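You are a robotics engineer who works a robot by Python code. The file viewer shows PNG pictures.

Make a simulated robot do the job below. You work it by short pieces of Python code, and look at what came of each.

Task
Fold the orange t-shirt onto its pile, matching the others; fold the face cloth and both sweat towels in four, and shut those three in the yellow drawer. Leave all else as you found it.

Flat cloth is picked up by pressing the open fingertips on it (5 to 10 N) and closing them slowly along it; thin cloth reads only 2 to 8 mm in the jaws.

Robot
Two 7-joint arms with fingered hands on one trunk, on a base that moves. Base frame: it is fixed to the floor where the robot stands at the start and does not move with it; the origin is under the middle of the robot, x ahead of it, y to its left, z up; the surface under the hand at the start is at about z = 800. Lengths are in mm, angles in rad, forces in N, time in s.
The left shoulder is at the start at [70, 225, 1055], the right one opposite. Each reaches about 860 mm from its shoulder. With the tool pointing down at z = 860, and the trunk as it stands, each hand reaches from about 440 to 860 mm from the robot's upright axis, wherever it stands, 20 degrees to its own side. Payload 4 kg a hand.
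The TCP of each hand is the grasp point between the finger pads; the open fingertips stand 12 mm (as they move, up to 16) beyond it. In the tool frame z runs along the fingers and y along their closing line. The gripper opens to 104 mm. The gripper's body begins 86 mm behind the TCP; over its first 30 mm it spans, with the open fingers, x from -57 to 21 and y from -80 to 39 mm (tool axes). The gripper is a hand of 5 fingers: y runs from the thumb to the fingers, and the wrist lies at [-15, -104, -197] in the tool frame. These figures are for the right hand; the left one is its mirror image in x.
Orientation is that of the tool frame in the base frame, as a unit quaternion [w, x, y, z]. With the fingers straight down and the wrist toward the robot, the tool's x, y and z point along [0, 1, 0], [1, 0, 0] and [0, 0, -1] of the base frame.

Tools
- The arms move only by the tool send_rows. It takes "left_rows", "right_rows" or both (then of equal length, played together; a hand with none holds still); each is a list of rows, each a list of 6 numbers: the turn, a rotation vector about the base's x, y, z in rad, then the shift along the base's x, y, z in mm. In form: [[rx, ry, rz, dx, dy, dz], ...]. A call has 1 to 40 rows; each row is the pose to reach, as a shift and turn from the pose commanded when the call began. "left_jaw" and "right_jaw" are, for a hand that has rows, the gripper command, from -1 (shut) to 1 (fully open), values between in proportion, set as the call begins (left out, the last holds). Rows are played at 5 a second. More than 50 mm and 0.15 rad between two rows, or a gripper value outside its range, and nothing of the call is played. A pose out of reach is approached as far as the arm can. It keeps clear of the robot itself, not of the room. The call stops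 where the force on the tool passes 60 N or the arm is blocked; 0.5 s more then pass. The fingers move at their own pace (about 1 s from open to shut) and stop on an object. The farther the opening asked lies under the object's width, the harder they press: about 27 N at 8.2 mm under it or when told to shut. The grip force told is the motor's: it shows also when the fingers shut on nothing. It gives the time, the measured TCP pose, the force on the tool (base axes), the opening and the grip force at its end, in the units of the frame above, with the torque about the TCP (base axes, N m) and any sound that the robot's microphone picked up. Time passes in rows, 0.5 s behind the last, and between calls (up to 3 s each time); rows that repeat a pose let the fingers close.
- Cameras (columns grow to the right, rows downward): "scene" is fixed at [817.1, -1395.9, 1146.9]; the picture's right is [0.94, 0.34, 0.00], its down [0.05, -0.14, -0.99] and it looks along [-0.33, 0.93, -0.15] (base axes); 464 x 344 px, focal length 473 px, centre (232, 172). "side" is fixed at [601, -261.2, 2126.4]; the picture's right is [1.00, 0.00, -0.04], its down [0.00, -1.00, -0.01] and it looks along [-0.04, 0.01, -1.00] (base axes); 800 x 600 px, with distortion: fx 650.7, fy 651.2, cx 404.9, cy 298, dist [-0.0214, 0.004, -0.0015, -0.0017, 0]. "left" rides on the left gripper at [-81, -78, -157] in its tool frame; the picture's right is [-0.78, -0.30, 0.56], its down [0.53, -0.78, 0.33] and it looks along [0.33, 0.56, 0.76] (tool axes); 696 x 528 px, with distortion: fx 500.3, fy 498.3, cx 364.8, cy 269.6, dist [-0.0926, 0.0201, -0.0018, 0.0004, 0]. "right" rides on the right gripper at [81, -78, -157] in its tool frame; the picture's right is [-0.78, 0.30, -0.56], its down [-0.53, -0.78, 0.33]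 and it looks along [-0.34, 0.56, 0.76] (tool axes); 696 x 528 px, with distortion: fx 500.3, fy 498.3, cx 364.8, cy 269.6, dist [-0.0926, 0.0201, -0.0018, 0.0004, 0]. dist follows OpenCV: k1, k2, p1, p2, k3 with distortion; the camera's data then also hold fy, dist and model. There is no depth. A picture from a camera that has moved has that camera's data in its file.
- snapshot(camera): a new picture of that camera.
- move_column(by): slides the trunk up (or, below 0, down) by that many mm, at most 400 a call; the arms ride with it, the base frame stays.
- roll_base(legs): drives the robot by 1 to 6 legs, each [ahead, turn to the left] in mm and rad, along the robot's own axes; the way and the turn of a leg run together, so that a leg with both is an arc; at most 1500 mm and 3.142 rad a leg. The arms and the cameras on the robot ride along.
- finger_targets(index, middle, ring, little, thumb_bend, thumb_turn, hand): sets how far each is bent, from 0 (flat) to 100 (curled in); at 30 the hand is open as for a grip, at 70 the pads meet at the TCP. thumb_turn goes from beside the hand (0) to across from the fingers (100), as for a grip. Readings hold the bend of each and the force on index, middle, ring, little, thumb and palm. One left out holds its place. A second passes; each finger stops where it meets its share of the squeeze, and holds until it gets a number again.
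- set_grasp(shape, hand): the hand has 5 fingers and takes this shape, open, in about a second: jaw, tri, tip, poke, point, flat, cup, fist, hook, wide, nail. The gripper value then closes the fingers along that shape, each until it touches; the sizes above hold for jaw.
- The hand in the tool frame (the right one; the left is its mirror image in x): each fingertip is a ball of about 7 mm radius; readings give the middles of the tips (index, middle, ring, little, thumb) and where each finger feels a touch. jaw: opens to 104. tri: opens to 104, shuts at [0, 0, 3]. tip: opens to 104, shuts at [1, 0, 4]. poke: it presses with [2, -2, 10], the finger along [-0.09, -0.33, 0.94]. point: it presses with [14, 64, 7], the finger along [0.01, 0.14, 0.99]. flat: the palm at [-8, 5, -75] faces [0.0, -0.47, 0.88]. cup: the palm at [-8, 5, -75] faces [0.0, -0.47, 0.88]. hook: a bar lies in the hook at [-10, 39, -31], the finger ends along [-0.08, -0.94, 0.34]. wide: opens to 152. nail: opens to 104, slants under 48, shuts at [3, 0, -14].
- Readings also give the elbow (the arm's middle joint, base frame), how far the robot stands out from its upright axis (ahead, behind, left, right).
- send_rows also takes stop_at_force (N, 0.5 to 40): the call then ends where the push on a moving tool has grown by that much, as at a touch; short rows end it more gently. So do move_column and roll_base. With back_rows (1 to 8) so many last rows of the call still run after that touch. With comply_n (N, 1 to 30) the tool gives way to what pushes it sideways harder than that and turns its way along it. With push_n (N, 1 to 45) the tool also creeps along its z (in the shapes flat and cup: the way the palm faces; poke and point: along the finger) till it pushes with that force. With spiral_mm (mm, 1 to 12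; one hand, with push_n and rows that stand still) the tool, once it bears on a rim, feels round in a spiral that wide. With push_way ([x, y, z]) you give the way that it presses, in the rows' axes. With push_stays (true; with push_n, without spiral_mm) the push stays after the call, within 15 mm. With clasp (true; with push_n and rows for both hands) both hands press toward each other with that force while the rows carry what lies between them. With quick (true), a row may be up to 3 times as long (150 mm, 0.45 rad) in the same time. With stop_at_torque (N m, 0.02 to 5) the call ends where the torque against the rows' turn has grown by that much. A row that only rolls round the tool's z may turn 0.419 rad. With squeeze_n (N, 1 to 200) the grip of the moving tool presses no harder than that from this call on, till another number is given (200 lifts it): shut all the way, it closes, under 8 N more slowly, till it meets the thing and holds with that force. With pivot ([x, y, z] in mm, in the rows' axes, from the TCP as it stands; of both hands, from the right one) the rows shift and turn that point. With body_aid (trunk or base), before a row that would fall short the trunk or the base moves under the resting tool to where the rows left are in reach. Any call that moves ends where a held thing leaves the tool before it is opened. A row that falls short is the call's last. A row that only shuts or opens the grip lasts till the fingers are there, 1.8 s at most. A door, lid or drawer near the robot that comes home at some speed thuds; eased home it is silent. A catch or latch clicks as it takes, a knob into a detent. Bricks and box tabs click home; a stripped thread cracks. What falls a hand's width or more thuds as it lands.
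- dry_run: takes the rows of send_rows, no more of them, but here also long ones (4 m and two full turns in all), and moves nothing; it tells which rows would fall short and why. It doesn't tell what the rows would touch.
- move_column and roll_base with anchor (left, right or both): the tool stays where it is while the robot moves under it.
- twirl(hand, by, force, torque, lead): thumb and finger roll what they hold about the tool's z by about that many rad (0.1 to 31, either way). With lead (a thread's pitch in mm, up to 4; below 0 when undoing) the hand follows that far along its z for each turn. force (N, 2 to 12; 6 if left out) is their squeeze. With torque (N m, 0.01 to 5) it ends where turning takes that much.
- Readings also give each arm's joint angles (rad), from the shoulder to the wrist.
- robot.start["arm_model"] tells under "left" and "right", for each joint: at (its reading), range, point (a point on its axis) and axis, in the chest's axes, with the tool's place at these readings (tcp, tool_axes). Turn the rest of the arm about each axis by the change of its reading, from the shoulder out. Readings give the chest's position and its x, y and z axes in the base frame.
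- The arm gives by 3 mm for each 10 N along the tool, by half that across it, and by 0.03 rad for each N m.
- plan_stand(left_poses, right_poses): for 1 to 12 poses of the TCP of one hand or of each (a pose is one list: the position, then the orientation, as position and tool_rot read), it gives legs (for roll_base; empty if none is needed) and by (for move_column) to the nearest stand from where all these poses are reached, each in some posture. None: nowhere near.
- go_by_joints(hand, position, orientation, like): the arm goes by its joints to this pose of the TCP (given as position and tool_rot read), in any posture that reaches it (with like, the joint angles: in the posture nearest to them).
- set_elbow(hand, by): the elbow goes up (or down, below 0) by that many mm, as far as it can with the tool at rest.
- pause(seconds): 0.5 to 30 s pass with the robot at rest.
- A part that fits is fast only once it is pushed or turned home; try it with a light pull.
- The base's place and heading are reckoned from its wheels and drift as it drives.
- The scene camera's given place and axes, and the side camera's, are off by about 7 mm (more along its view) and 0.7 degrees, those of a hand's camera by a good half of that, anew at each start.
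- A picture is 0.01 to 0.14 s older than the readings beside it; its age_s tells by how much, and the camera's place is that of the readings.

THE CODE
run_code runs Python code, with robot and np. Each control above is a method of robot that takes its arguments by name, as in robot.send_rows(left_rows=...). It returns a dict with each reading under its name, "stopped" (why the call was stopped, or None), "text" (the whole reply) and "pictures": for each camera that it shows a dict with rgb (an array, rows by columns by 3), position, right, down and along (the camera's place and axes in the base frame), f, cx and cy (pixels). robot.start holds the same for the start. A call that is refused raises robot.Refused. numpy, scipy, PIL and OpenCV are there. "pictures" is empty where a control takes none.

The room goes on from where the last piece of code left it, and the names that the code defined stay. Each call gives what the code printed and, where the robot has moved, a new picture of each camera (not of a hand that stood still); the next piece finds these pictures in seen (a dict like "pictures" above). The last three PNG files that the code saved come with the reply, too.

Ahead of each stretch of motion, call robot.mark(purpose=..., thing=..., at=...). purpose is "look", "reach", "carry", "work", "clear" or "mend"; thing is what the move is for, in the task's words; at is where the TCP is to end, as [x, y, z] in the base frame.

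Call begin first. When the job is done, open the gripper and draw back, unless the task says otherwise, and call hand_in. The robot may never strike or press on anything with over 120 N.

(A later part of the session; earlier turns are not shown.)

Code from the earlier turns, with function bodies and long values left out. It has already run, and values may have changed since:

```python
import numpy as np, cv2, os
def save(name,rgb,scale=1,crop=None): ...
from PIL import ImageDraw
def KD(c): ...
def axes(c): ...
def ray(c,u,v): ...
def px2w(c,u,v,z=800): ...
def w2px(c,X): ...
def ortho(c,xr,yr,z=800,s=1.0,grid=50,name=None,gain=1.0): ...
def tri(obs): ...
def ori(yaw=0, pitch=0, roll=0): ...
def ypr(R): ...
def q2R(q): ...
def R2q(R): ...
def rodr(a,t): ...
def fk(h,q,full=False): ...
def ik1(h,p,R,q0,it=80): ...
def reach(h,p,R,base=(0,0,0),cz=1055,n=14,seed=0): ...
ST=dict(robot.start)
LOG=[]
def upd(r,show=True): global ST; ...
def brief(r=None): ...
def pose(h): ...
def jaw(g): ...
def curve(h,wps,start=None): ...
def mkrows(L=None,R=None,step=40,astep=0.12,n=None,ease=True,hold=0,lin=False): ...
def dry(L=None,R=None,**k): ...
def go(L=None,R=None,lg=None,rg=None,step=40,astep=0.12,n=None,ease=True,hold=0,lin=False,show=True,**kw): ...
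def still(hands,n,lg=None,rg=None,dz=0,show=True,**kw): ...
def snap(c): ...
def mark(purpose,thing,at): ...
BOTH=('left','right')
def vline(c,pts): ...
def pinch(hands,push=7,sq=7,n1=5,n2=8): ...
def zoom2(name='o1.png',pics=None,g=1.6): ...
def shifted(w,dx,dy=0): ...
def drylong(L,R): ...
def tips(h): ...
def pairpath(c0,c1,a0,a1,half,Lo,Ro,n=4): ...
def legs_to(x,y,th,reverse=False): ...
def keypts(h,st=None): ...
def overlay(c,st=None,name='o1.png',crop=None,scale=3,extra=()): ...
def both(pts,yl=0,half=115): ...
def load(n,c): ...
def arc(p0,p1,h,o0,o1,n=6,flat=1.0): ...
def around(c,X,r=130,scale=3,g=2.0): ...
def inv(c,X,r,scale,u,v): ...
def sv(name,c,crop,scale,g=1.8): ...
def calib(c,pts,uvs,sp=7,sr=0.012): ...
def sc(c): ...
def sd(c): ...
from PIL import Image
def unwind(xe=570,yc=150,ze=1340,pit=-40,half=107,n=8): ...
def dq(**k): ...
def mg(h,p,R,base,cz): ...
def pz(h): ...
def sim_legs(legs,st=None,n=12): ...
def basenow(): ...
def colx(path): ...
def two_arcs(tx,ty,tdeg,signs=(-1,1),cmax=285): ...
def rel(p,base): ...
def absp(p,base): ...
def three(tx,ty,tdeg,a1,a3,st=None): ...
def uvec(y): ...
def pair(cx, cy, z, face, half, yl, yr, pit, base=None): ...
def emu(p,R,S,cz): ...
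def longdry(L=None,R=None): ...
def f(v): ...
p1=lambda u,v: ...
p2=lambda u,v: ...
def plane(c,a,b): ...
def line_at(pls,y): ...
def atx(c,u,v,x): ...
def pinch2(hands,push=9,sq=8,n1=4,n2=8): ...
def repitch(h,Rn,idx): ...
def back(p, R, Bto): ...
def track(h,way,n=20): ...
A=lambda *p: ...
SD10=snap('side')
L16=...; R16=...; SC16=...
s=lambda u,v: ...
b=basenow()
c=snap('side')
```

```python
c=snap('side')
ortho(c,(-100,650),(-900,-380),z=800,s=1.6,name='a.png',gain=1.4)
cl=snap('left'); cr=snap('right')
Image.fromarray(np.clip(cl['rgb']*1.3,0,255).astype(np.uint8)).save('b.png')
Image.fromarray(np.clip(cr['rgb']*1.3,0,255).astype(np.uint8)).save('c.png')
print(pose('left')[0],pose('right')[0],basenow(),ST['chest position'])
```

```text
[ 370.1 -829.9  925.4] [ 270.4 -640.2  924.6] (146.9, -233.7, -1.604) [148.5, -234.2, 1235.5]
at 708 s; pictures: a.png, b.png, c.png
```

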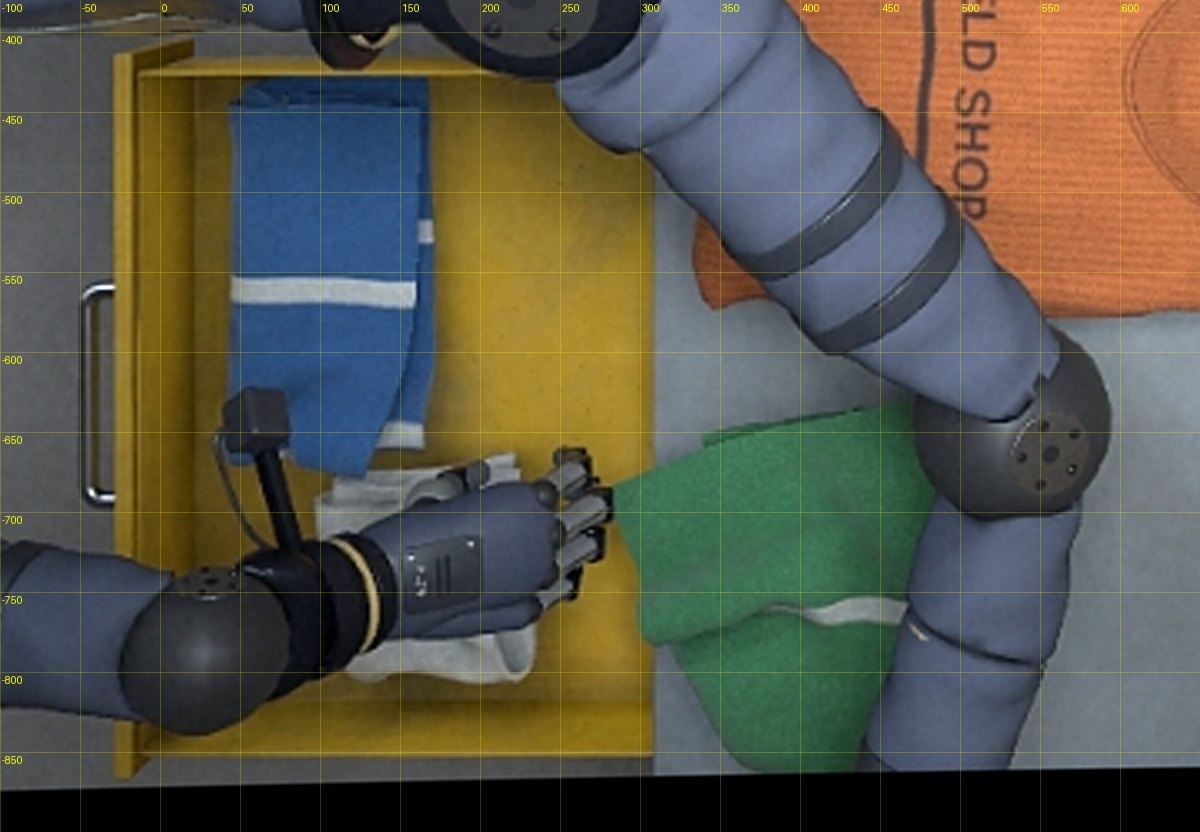

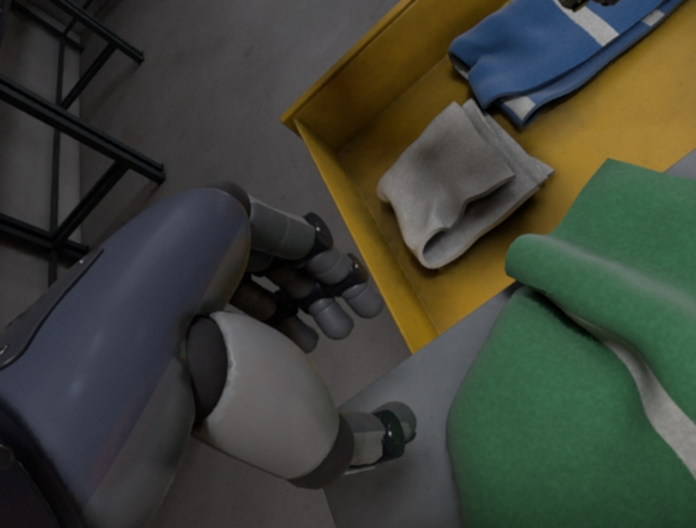

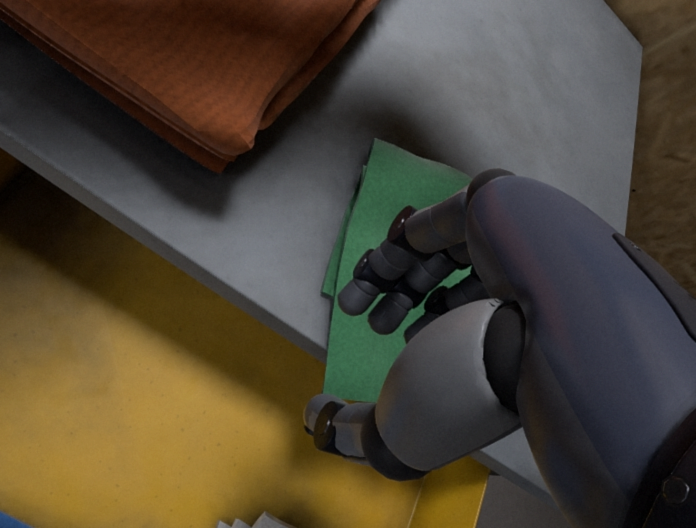

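```python
Lw=[(A(444,-826,860),ori(155,-7,0)),(A(444,-826,812),ori(155,-7,0)),(A(420,-830,900),ori(165,0,0)),(A(380,-825,970),ori(175,0,0)),(A(275,-780,945),ori(180,0,0)),(A(270,-665,880),ori(180,0,0)),(A(280,-665,830),ori(180,0,0)),(A(235,-665,770),ori(180,14,0)),(A(175,-665,712),ori(180,2,0))]
Rw=[(A(466,-664,860),ori(18,7,0)),(A(466,-664,812),ori(18,7,0)),(A(430,-650,900),ori(10,0,0)),(A(390,-645,970),ori(5,0,0)),(A(285,-600,945),ori(0,0,0)),(A(280,-485,880),ori(0,0,0)),(A(285,-485,830),ori(0,0,0)),(A(245,-485,770),ori(0,-14,0)),(A(185,-485,712),ori(0,-2,0))]
for leg,cz in [([50,np.radians(12)],1215),([60,np.radians(12)],1205),([70,np.radians(12)],1200)]:
    b=basenow(); 
    th=b[2]+leg[1]; Rr=leg[0]/leg[1]
    S=(b[0]+Rr*(np.sin(th)-np.sin(b[2])), b[1]-Rr*(np.cos(th)-np.cos(b[2])), np.degrees(th))
    print(S,cz)
    print('  L',longdry(L=[emu(p,R,S,cz) for p,R in Lw]))
    print('  R',longdry(R=[emu(p,R,S,cz) for p,R in Rw]))
print(ST.get('stands out'), [k for k in ST])
```

```text
(np.float64(150.46623040614142), np.float64(-283.48108907658155), np.float64(-79.90243033898405)) 1215
  L left hand would fall short: row 6, 7, 8, 9 (row 6: the arm would meet the other arm; short by 59.0 mm and 0.0 rad; the last pose is in reach with the trunk moved by 50.0 mm; with body_aid the robot looks for a place from which the rows are in reach)
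  R every row is in reach
(np.float64(151.1794764873697), np.float64(-293.4373068918979), np.float64(-79.90243033898405)) 1205
  L left hand would fall short: row 6, 7, 8, 9 (row 6: the arm would meet the other arm; short by 87.0 mm and 0.0 rad; the last pose is in reach with the trunk moved by 50.0 mm; with body_aid the robot looks for a place from which the rows are in reach)
  R every row is in reach
(np.float64(151.89272256859797), np.float64(-303.3935247072142), np.float64(-79.90243033898405)) 1200
  L left hand would fall short: row 6, 7, 8, 9 (row 6: the arm would meet the other arm; short by 106.0 mm and 0.0 rad; the last pose is in reach with the trunk moved by 50.0 mm; with body_aid the robot looks for a place from which the rows are in reach)
  R every row is in reach
[660.0, 270.0, 500.0, 320.0] ['stopped', 'text', 't', 'left_position', 'left_tool_rot', 'left_force', 'left_moment', 'left_finger_gap', 'left_grip_force', 'left_shape', 'left_bend', 'left_finger forces', 'left_fingertips', 'left_joint angles', 'left_elbow', 'right_position', 'right_tool_rot', 'right_force', 'right_moment', 'right_finger_gap', 'right_grip_force', 'right_shape', 'right_bend', 'right_finger forces', 'right_fingertips', 'right_joint angles', 'right_elbow', 'trunk travel left (down, up)', 'robot x, y, heading', 'stands out', 'chest position', 'chest axes', 'pictures', 'arm_model', "left joints allow a turn about the tool's z of", "right joints allow a turn about the tool's z of", 'left_mean force', 'right_mean force', 'right_touch', 'right hand out of reach, approached as far as the arm can', 'stopped in row 1 (right hand)', 'stopped in row 14 (right hand)', 'left_touch']
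at 708 s; pictures: scene, side
```

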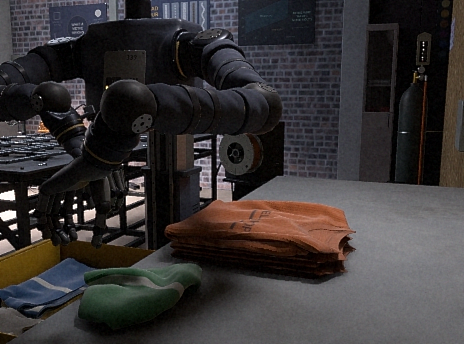

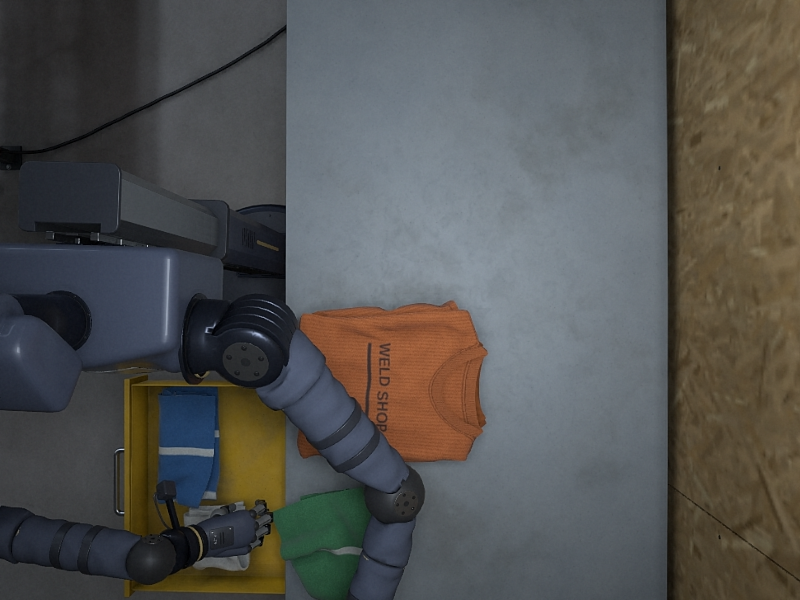

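```python
for leg,cz in [([50,np.radians(12)],1215),([60,np.radians(12)],1205),([70,np.radians(12)],1200),([60,np.radians(12)],1190)]:
    b=basenow(); 
    th=b[2]+leg[1]; Rr=leg[0]/leg[1]
    S=(b[0]+Rr*(np.sin(th)-np.sin(b[2])), b[1]-Rr*(np.cos(th)-np.cos(b[2])), np.degrees(th))
    print(np.round(S),cz)
    print('  LR',longdry(L=[emu(p,R,S,cz) for p,R in Lw],R=[emu(p,R,S,cz) for p,R in Rw]))
    P=sim_legs([leg],b); print('  colx',colx(P))
    for h in BOTH:
        print('  ',h,absp(rel(pose(h)[0],b),(S[0],S[1],th)))
```

```text
[ 150. -283.  -80.] 1215
  LR every row is in reach
  colx 228.16619941796077
   left [ 492.7 -820.2  925.4]
   right [ 355.8 -655.4  924.6]
[ 151. -293.  -80.] 1205
  LR every row is in reach
  colx 228.16619941796077
   left [ 493.5 -830.2  925.4]
   right [ 356.5 -665.4  924.6]
[ 152. -303.  -80.] 1200
  LR every row is in reach
  colx 228.16619941796077
   left [ 494.2 -840.2  925.4]
   right [ 357.2 -675.3  924.6]
[ 151. -293.  -80.] 1190
  LR every row is in reach
  colx 228.16619941796077
   left [ 493.5 -830.2  925.4]
   right [ 356.5 -665.4  924.6]
at 708 s; pictures: scene, side
```

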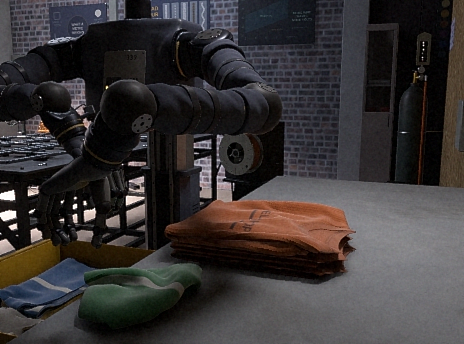

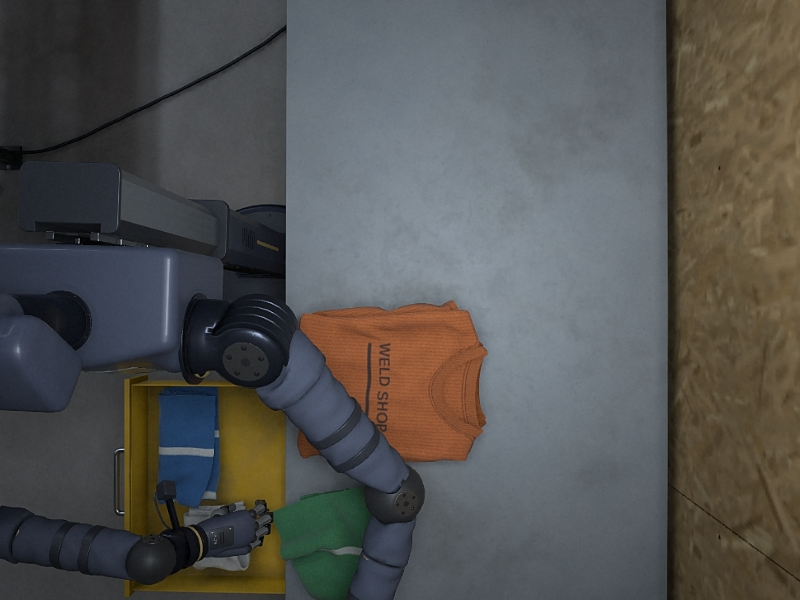

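```python
mark('reach','green sweat towel',(466,-664,860))
r=robot.roll_base(legs=[[60,float(np.radians(12))]]); upd(r)
r=robot.move_column(by=-25); upd(r)
print(basenow(),ST['chest position'])
```

```text
t 710.0 stopped: None base [157.2, -290.5, -1.395] chest z 1235.5
  L [ 493.2 -828.8  925.3] ypr [-172.9   -0.1   -0.1] F [ 1.2  1.3 -3.3] gap 35.2 grip 0.1 ff [0.1, 0.0, 0.0, 0.0, 0.0, 0.0] elb [620.0, -521.0, 1114.0]
  R [ 355.7 -664.3  925. ] ypr [15.1  3.3 -0.2] F [-1.2 -1.2 -1.3] gap 34.5 grip 0.0 ff [0.1, 0.0, 0.0, 0.1, 0.1, 0.1] elb [-40.0, -711.0, 1119.0]
t 711.0 stopped: None base [157.2, -290.5, -1.395] chest z 1210.8
  L [ 493.9 -828.6  900.7] ypr [-172.9   -0.2   -0. ] F [ 0.5  2.  -0.3] gap 35.2 grip 0.0 ff [0.0, 0.1, 0.0, 0.1, 0.0, 0.0] elb [620.0, -521.0, 1089.0]
  R [ 356.2 -664.   900.8] ypr [15.2  3.3 -0.2] F [ 0.5 -3.2 -1.6] gap 34.5 grip 0.1 ff [0.0, 0.0, 0.0, 0.1, 0.0, 0.1] elb [-40.0, -711.0, 1094.0]
(157.2, -290.5, -1.395) [152.3, -292.4, 1210.8]
at 711 s; pictures: scene, right, left, side
```

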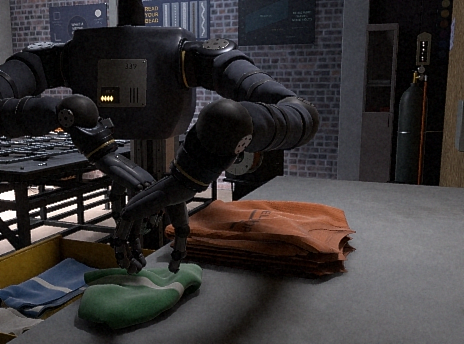

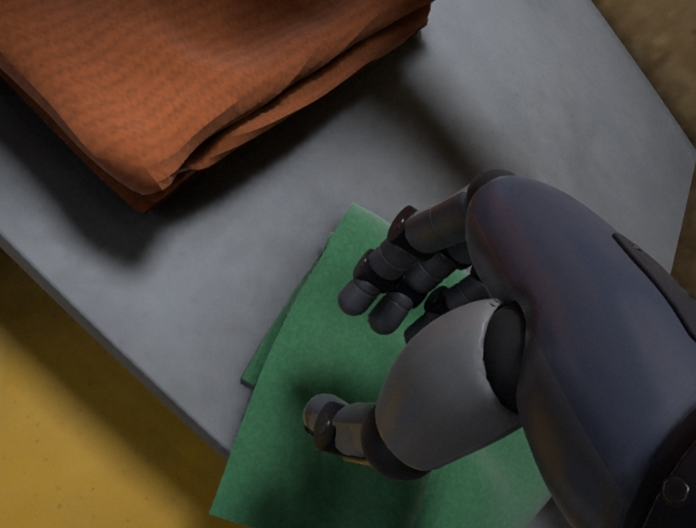

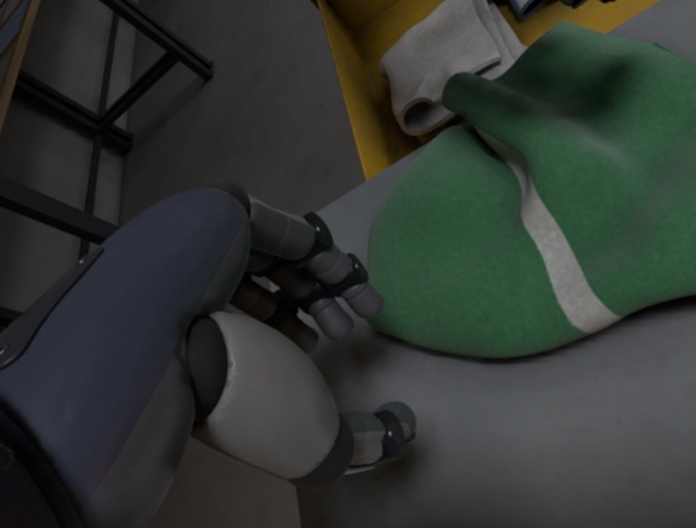

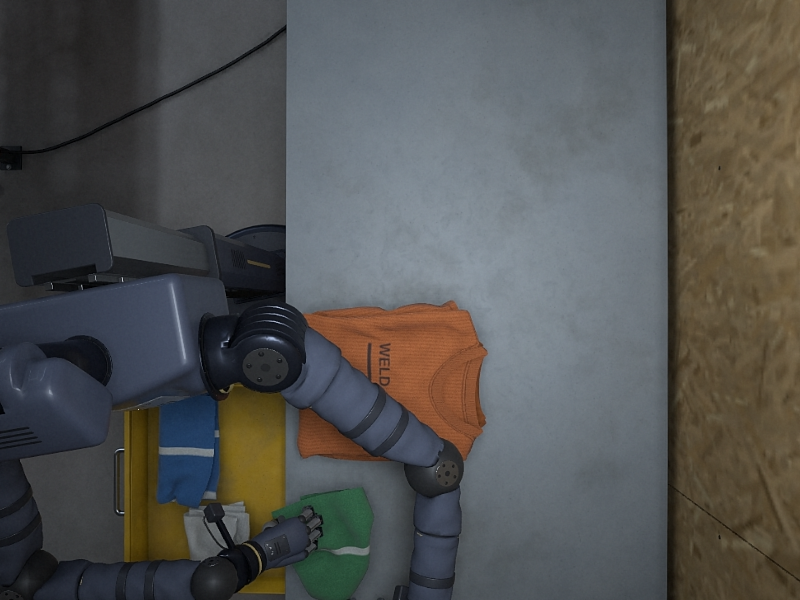

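```python
c=snap('side'); cl=snap('left'); cr=snap('right')
ortho(c,(280,600),(-900,-560),z=815,s=2.5,name='a.png',gain=1.4,grid=25)
ortho(cl,(280,600),(-900,-560),z=812,s=2.5,name='b.png',gain=2.0,grid=25)
ortho(cr,(280,600),(-900,-560),z=815,s=2.5,name='c.png',gain=1.5,grid=25)
```

```text
at 711 s; pictures: a.png, b.png, c.png
```

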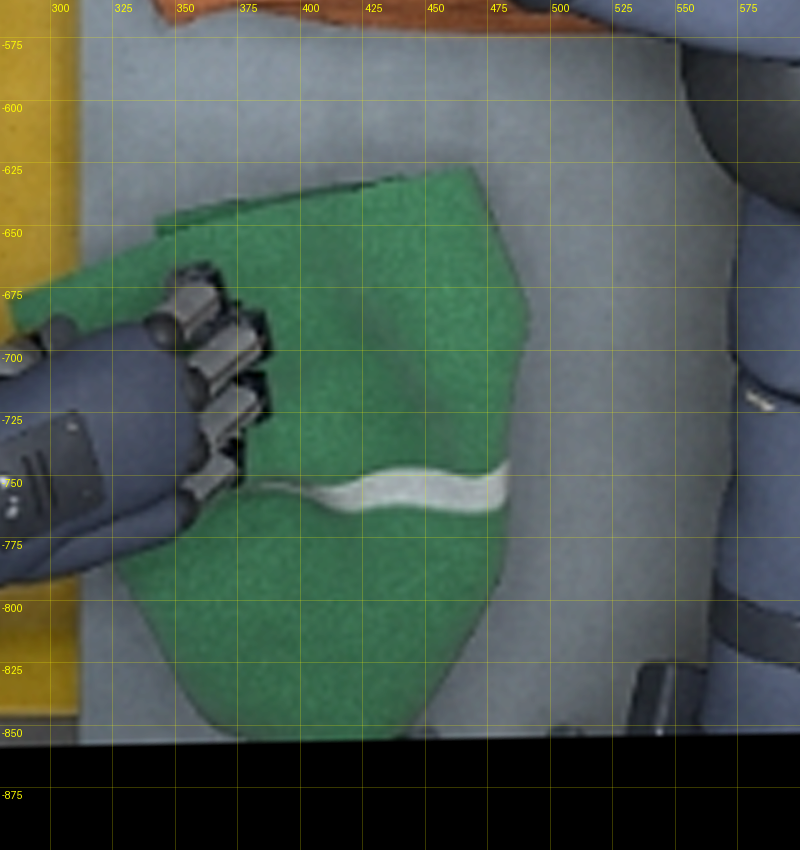

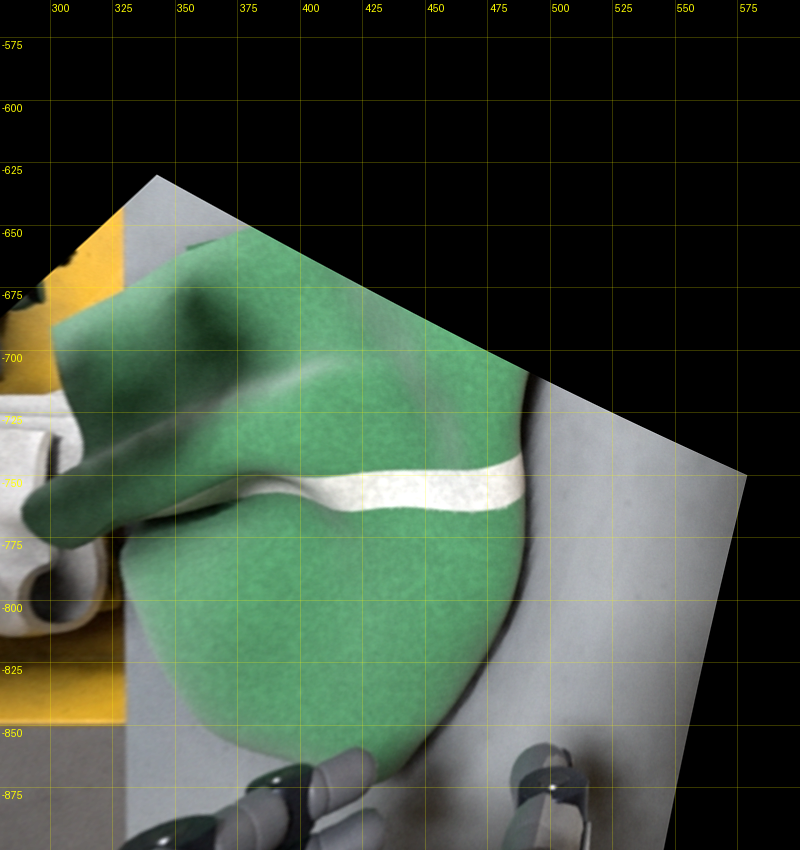

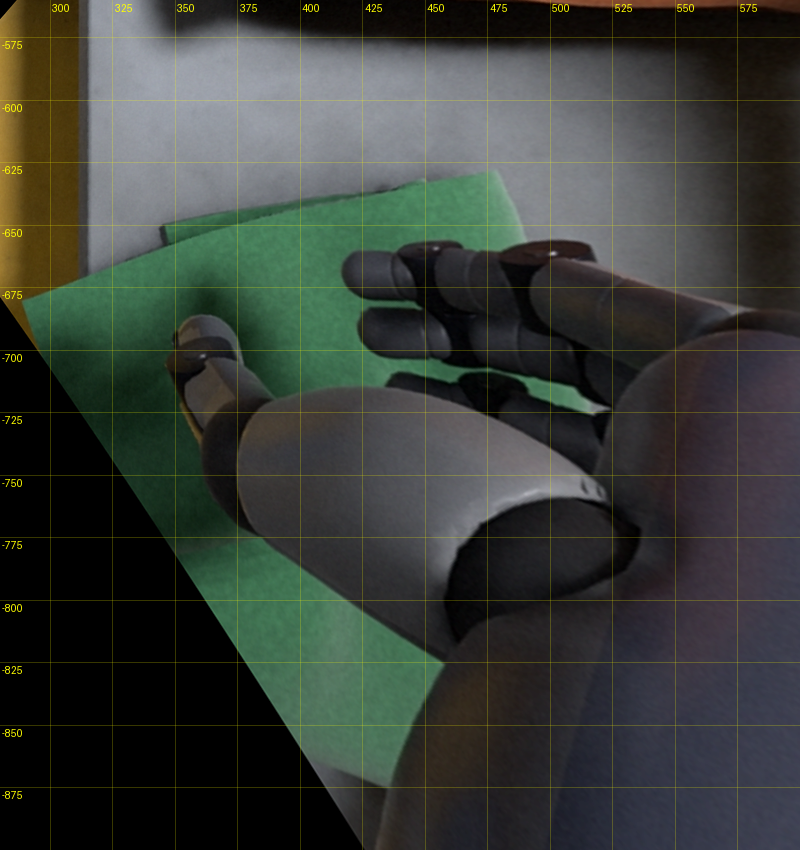

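```python
RL=ori(152,-7,0); RR=ori(18,7,0)
pL=A(438,-832,817); pR=A(464,-663,817)
L=[(A(460,-832,885),ori(165,-4,0)),(pL+A(0,0,38),RL)]
R=[(A(425,-663,890),ori(17,5,0)),(pR+A(0,0,38),RR)]
print(dq(L=L,R=R,step=25))
mark('reach','green sweat towel',pR)
go(L=L,R=R,lg=50,rg=50,step=25)
for h in BOTH: print(h,tips(h).round(0).tolist())
```

```text
(True, 'every row is in reach')
t 713.2 stopped: None base [157.2, -290.5, -1.395] chest z 1210.8
  L [ 437.7 -832.6  854.5] ypr [152.1  -6.7   0.1] F [ 1.1  1.  -0.9] gap 47.5 grip 0.1 ff [0.0, 0.0, 0.0, 0.0, 0.0, 0.0] elb [520.0, -600.0, 1093.0]
  R [ 463.3 -663.   854. ] ypr [17.9  7.   0.1] F [-1.3 -0.2  1.3] gap 49.5 grip 0.1 ff [0.0, 0.0, 0.0, 0.0, 0.0, 0.0] elb [84.0, -673.0, 1084.0]
  >> left joints allow a turn about the tool's z of: [0.175, -2.094] | right joints allow a turn about the tool's z of: [1.222, -0.349]
left [[412.0, -812.0, 854.0], [404.0, -827.0, 855.0], [396.0, -843.0, 859.0], [389.0, -855.0, 870.0], [466.0, -848.0, 848.0]]
right [[491.0, -647.0, 846.0], [496.0, -663.0, 846.0], [503.0, -679.0, 850.0], [511.0, -692.0, 862.0], [431.0, -673.0, 855.0]]
at 713 s; pictures: scene, right, left, side
```

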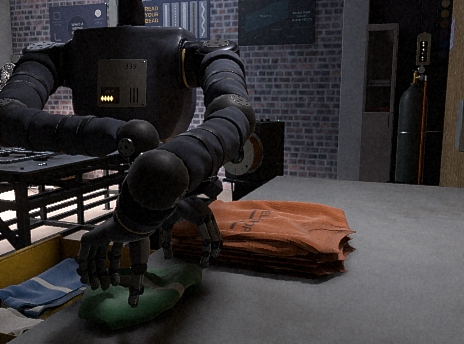

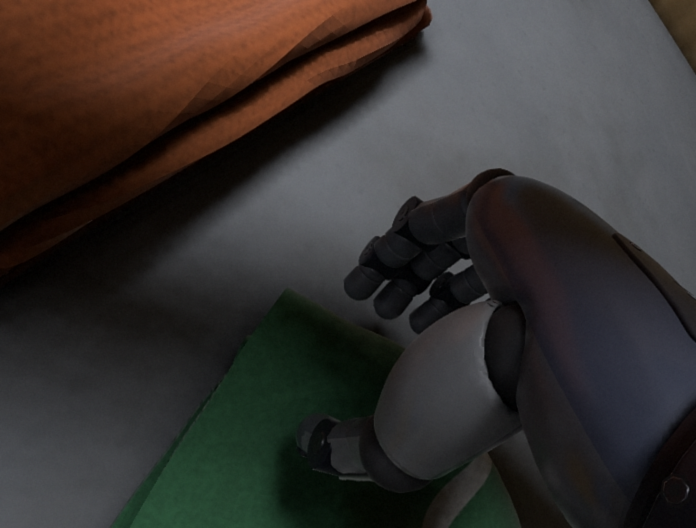

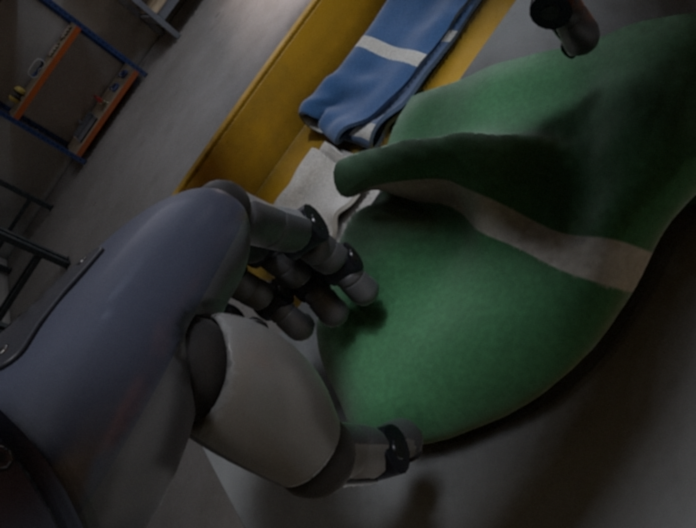

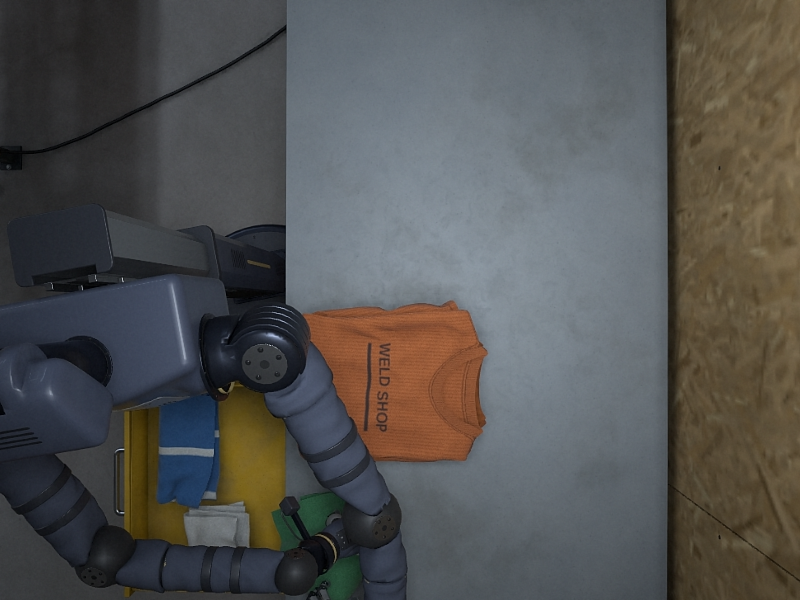

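```python
cl=snap('left'); cr=snap('right')
def drawpts(c,P,name,gain=2.0,scale=1.6):
    a=np.clip(c['rgb'].astype(float)*gain,0,255).astype(np.uint8)
    I=Image.fromarray(a).resize((int(a.shape[1]*scale),int(a.shape[0]*scale)),Image.LANCZOS); d=ImageDraw.Draw(I)
    for X in P:
        u,v=(w2px(c,np.array(X,float))[0]+0.5)*scale
        d.ellipse([u-5,v-5,u+5,v+5],outline=(255,0,0),width=2)
    I.save(name)
for h,c_,n in (('left',cl,'a.png'),('right',cr,'b.png')):
    T=tips(h); P=[]
    for t in T[[0,1,2,4]]:
        for z in (802,815,828): P.append([t[0],t[1],z])
    drawpts(c_,P,n,2.2)
ortho(cl,(350,560),(-900,-720),z=812,s=4,name='c.png',gain=2.4,grid=25)
```

```text
at 713 s; pictures: a.png, b.png, c.png
```

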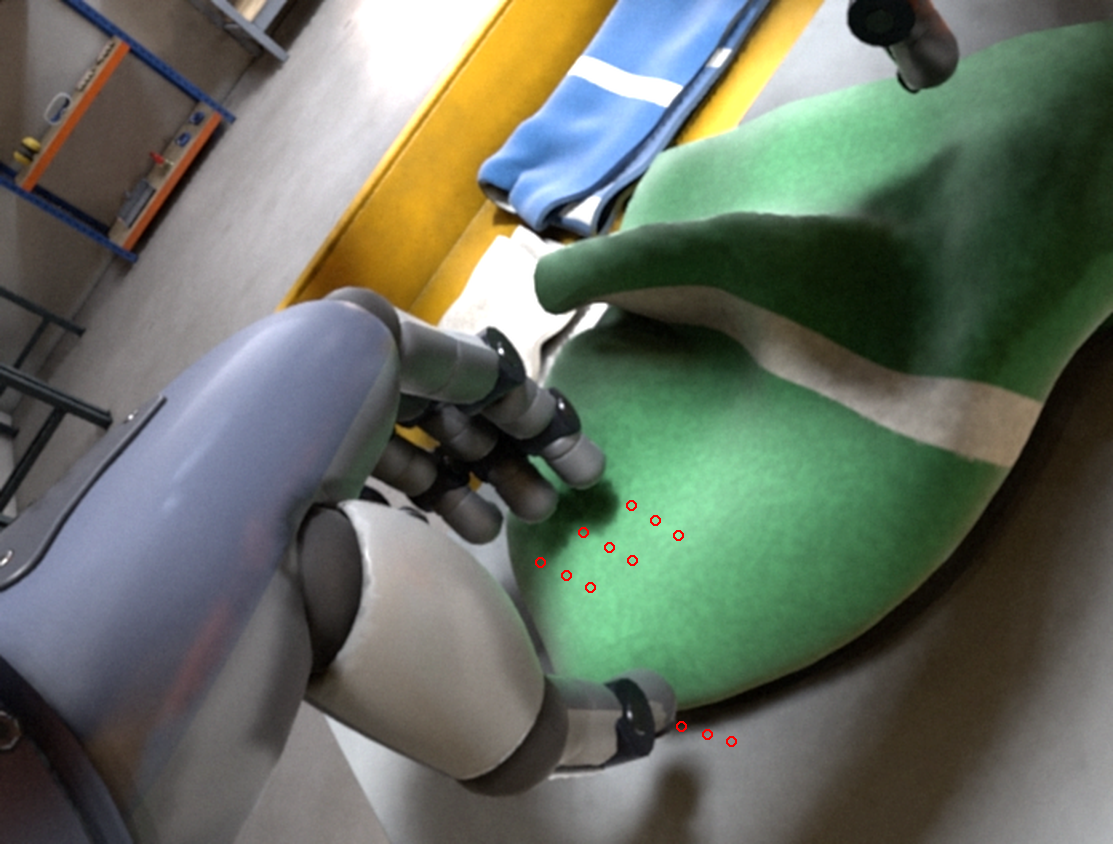

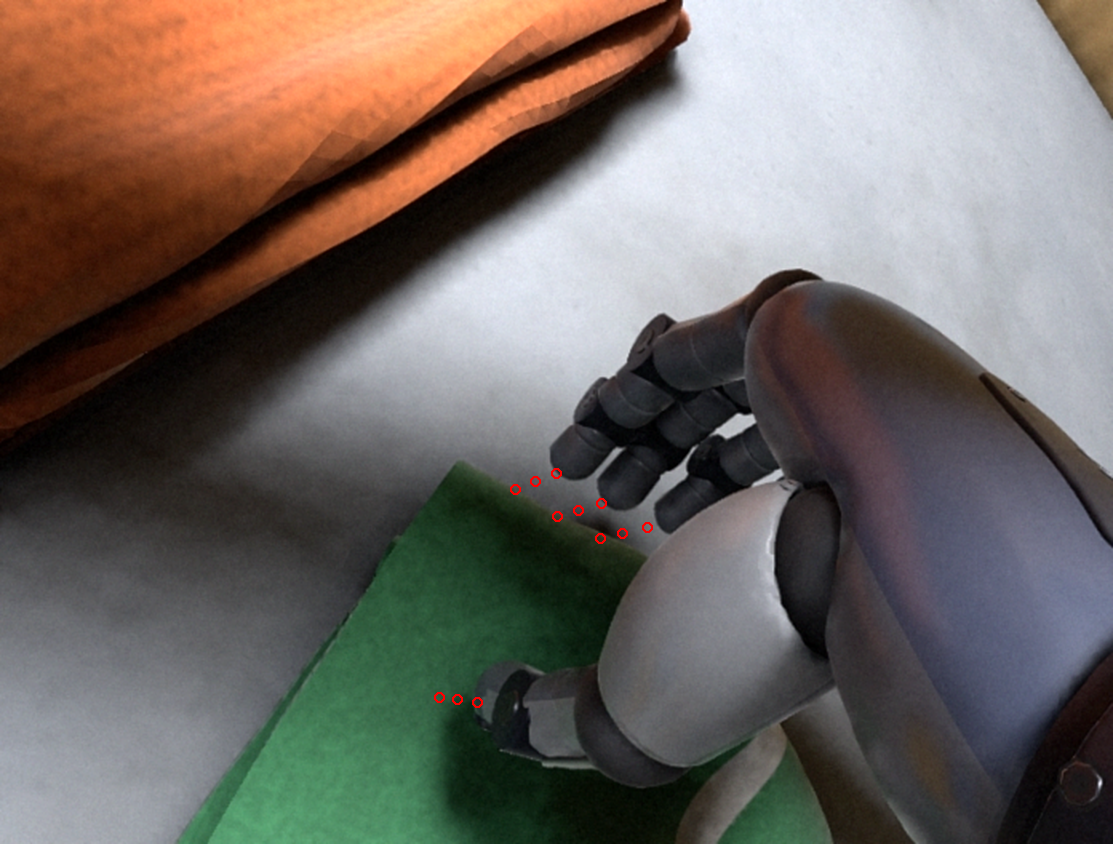

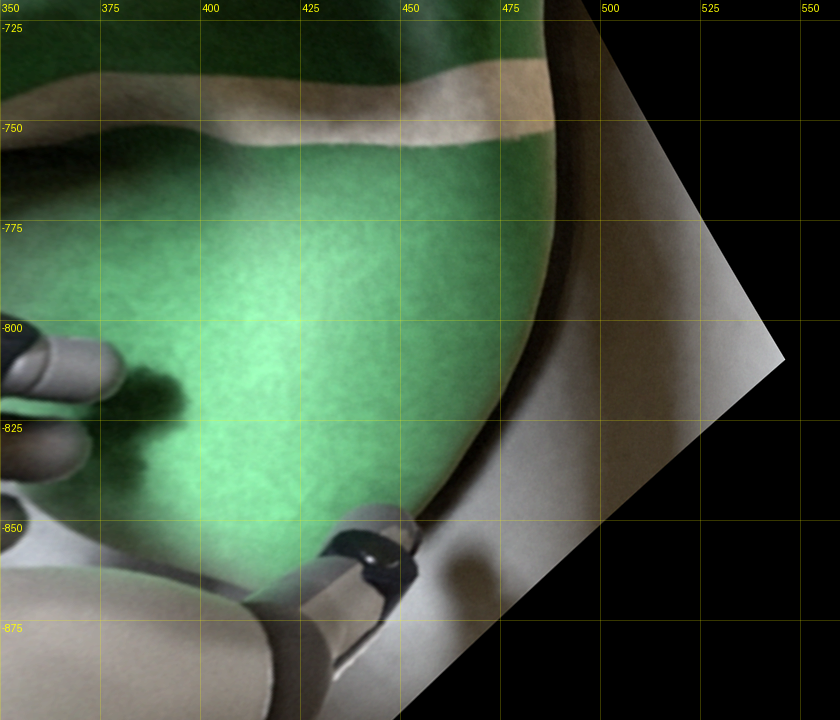

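```python
pL=A(441,-833,820); pR=A(466,-662,819)
mark('reach','green sweat towel',pR)
go(L=[(pL,RL)],R=[(pR,RR)],step=12)
pinch2(['left','right'],push=9,sq=9,n1=5,n2=9)
for h in BOTH: print(h,tips(h).round(0).tolist())
```

```text
t 714.8 stopped: None base [157.2, -290.5, -1.395] chest z 1210.9
  L [ 440.7 -832.4  821.3] ypr [152.1  -7.2  -0.2] F [0.  2.4 2.5] gap 49.0 grip 0.0 ff [0.0, 0.0, 0.0, 0.0, 0.1, 0.0] elb [474.0, -621.0, 1101.0]
  R [ 467.  -661.7  819.8] ypr [17.9  7.1  0.1] F [-1.6 -1.2  2.3] gap 50.0 grip 0.1 ff [0.0, 0.0, 0.1, 0.1, 0.0, 0.0] elb [91.0, -663.0, 1071.0]
  >> left joints allow a turn about the tool's z of: [0.0, -2.094] | right joints allow a turn about the tool's z of: [1.222, -0.175]
  down left [ 439.7 -830.8  818.9] [818. 820. 823. 835. 813.] [0.0, 0.0, 0.0, 0.0, 0.0, 0.1]
  down right [ 466.8 -661.6  817. ] [809. 809. 813. 825. 818.] [0.1, 0.1, 0.1, 0.0, 0.1, 0.0]
t 717.3 stopped: None base [157.2, -290.5, -1.395] chest z 1210.9
  L [ 439.  -829.2  818.3] ypr [152.1  -7.6   0.1] F [-1.1 -1.1  8.4] gap 26.8 grip 0.0 ff [0.0, 0.0, 0.0, 0.1, 0.1, 0.1] elb [475.0, -619.0, 1098.0]
  R [ 466.8 -660.9  815.7] ypr [17.8  7.3 -0.1] F [-1.2 -1.7  8.9] gap 28.8 grip 0.1 ff [0.0, 0.0, 0.1, 0.1, 0.0, 0.0] elb [93.0, -660.0, 1069.0]
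  >> left hand out of reach, approached as far as the arm can: row 2 (row 2: the arm is stretched; short by 0.0 mm and 0.0 rad) | left joints allow a turn about the tool's z of: [0.0, -2.094] | right joints allow a turn about the tool's z of: [1.047, -0.175]
left [[417.0, -811.0, 818.0], [411.0, -827.0, 817.0], [414.0, -848.0, 819.0], [407.0, -861.0, 832.0], [456.0, -838.0, 812.0]]
right [[479.0, -651.0, 810.0], [481.0, -668.0, 811.0], [490.0, -683.0, 814.0], [494.0, -696.0, 826.0], [436.0, -672.0, 817.0]]
at 717 s; pictures: scene, right, left, side
```

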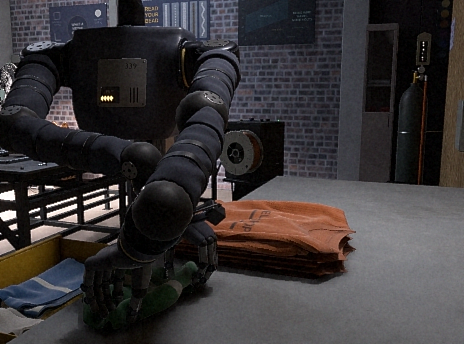

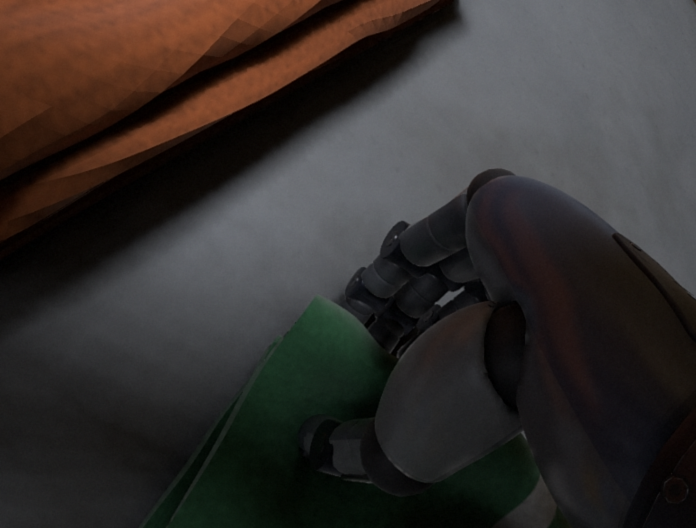

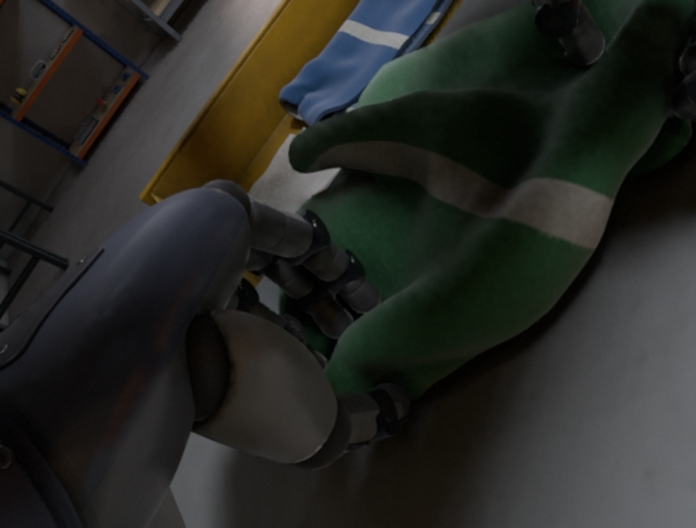

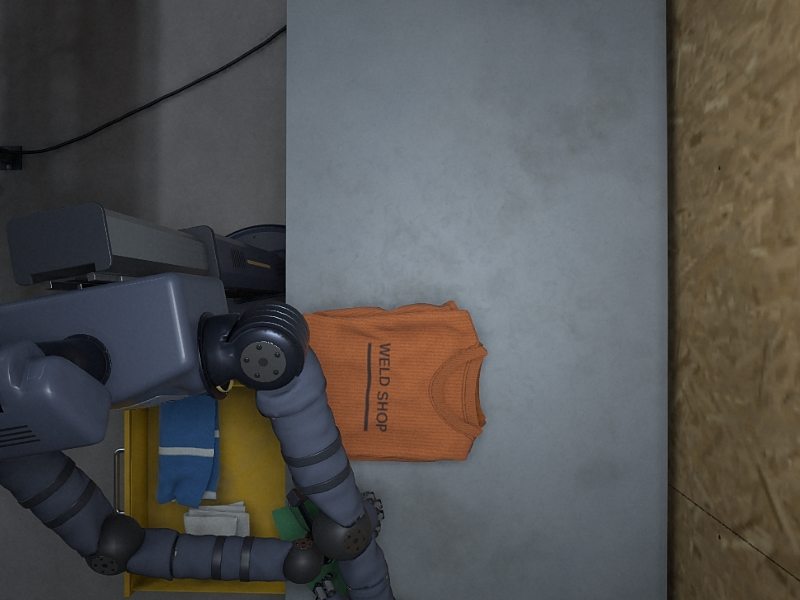

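```python
r=robot.snapshot(camera='left'); upd(r); cl=r['pictures']['left']; cr=snap('right')
for h in BOTH: print(h,tips(h).round(0).tolist())
sv('a.png',cl,(200,100,696,528),2,2.6); sv('b.png',cr,(150,150,600,528),2,2.8)
print(LOG[-2][:1500])
```

```text
t 717.3 stopped: None base [157.2, -290.5, -1.395] chest z 1210.9
  L [ 439.  -829.2  818.3] ypr [152.1  -7.6   0.1] F [-1.1 -1.1  8.4] gap 26.8 grip 0.0 ff [0.0, 0.0, 0.0, 0.1, 0.1, 0.1] elb [475.0, -619.0, 1098.0]
  R [ 466.8 -660.9  815.7] ypr [17.8  7.3 -0.1] F [-1.2 -1.7  8.9] gap 28.8 grip 0.1 ff [0.0, 0.0, 0.1, 0.1, 0.0, 0.0] elb [93.0, -660.0, 1069.0]
  >> taken
left [[417.0, -811.0, 818.0], [411.0, -827.0, 817.0], [414.0, -848.0, 819.0], [407.0, -861.0, 832.0], [456.0, -838.0, 812.0]]
right [[479.0, -651.0, 810.0], [481.0, -668.0, 811.0], [490.0, -683.0, 814.0], [494.0, -696.0, 826.0], [436.0, -672.0, 817.0]]
t: 717.3
left_position: [439.0, -829.2, 818.3]
left_tool_rot: [-0.035, -0.515, 0.855, 0.056]
left_force: [-1.1, -1.1, 8.4]
left_mean force: [-2.44, -0.32, 8.5]
left_moment: [0.14, 0.17, -0.24]
left_finger_gap: 26.8
left_grip_force: 0.0
left_shape: jaw
left_bend: [54.0, 56.0, 65.0, 66.0, 64.0, 100.0]
left_finger forces: [0.0, 0.0, 0.0, 0.1, 0.1, 0.1]
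left_fingertips: [[-6.0, 27.6, 4.0], [11.4, 25.2, 4.4], [27.7, 13.2, 1.1], [42.9, 15.1, -11.7], [0.3, -19.6, 4.0]]
left_joint angles: [1.187, 0.155, -0.997, 0.171, 1.604, -1.791, -2.271]
left_elbow: [475.0, -619.0, 1098.0]
left hand out of reach, approached as far as the arm can: row 2 (row 2: the arm is stretched; short by 0.0 mm and 0.0 rad)
right_position: [466.8, -660.9, 815.7]
right_tool_rot: [-0.037, 0.588, 0.806, -0.052]
right_force: [-1.2, -1.7, 8.9]
right_mean force: [-0.36, -1.05, 7.89]
right_moment: [0.09, 0.05, 0.05]
right_finger_gap: 28.8
right_grip_force: 0.1
right_shape: jaw
right_bend: [64.0, 66.0, 65.0, 67.0, 55.0, 100.0]
right_finger forces: [0.0, 0.0, 0.1, 0.1, 0.0, 0.0]
right_fingertips: [[5.8, 14.9, 4.3], [-10.8, 11.7, 3.7], [-28.3, 15.7, 0.0], [-41.8, 13.8, -11.9], [-1.1, -32.9, 3.2]]
right_joint angles: [1.103, -0.25, -1.564, 1.044, 1.342, -0.977, -0.464]
right_elbow: [93.0, -660.0, 1069.0]
left joints allow a turn about the tool's z of: [0.0, -2.094]
right joints allow a turn about the tool's z of: [1.047, -0.175]
trunk travel left (down, up): [-706.0, 234.0]
robot x, y, heading: [157.2, -290.5, -1.395]
sta
at 719 s; pictures: a.png, b.png
```

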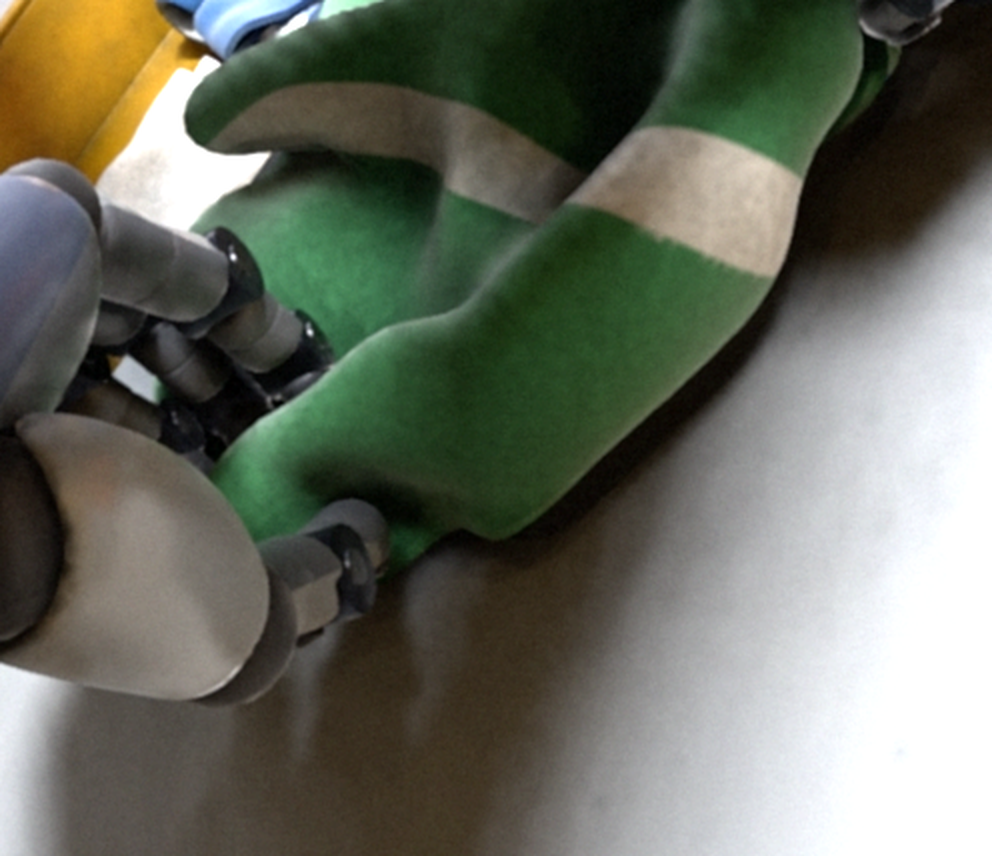

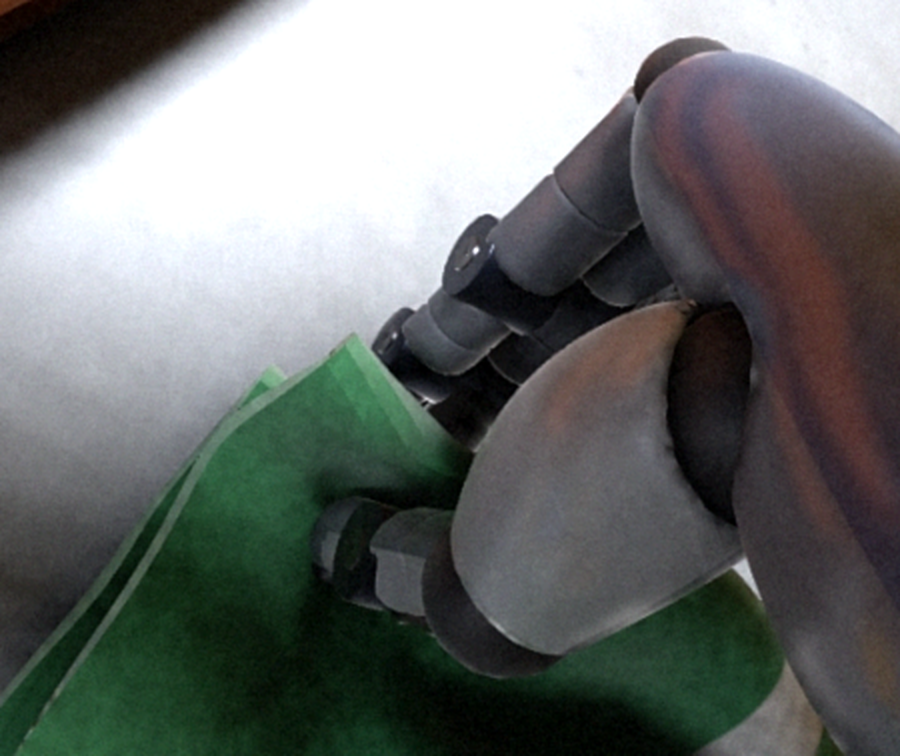

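```python
r=robot.pause(seconds=0.5); upd(r)
for h in BOTH: print(h,tips(h).round(0).tolist(), ST.get(h+'_touch'))
cl=snap('left'); cr=snap('right')
sv('a.png',cl,(200,100,696,528),2,2.6); sv('b.png',cr,(150,150,600,528),2,2.8)
```

```text
t 719.2 stopped: None base [157.2, -290.5, -1.395] chest z 1210.9
  L [ 438.4 -828.7  818. ] ypr [152.   -7.5   0. ] F [-1.6  1.3  6.8] gap 22.5 grip 8.8 ff [0.0, 0.1, 0.1, 0.1, 0.1, 0.1] elb [476.0, -619.0, 1097.0]
  R [ 465.2 -661.1  816.9] ypr [17.8  7.2 -0. ] F [-3.8 -0.8  9.4] gap 1.8 grip 9.1 ff [0.0, 0.0, 0.0, 0.0, 0.1, 0.0] elb [92.0, -661.0, 1069.0]
left [[418.0, -811.0, 818.0], [413.0, -827.0, 818.0], [408.0, -844.0, 821.0], [402.0, -857.0, 833.0], [443.0, -830.0, 816.0]] [[-10.0, 31.6, 12.0], [6.7, 29.9, 11.7], None, None, None]
right [[462.0, -655.0, 814.0], [467.0, -672.0, 813.0], [474.0, -687.0, 817.0], [481.0, -701.0, 829.0], [440.0, -671.0, 817.0]] [[6.1, 7.8, -1.9], [-11.5, 5.7, -0.5], [-26.9, 8.5, -1.8], [-43.9, 7.4, -8.0], [-0.1, -2.9, -4.1]]
at 719 s; pictures: scene, right, left, side, a.png, b.png
```

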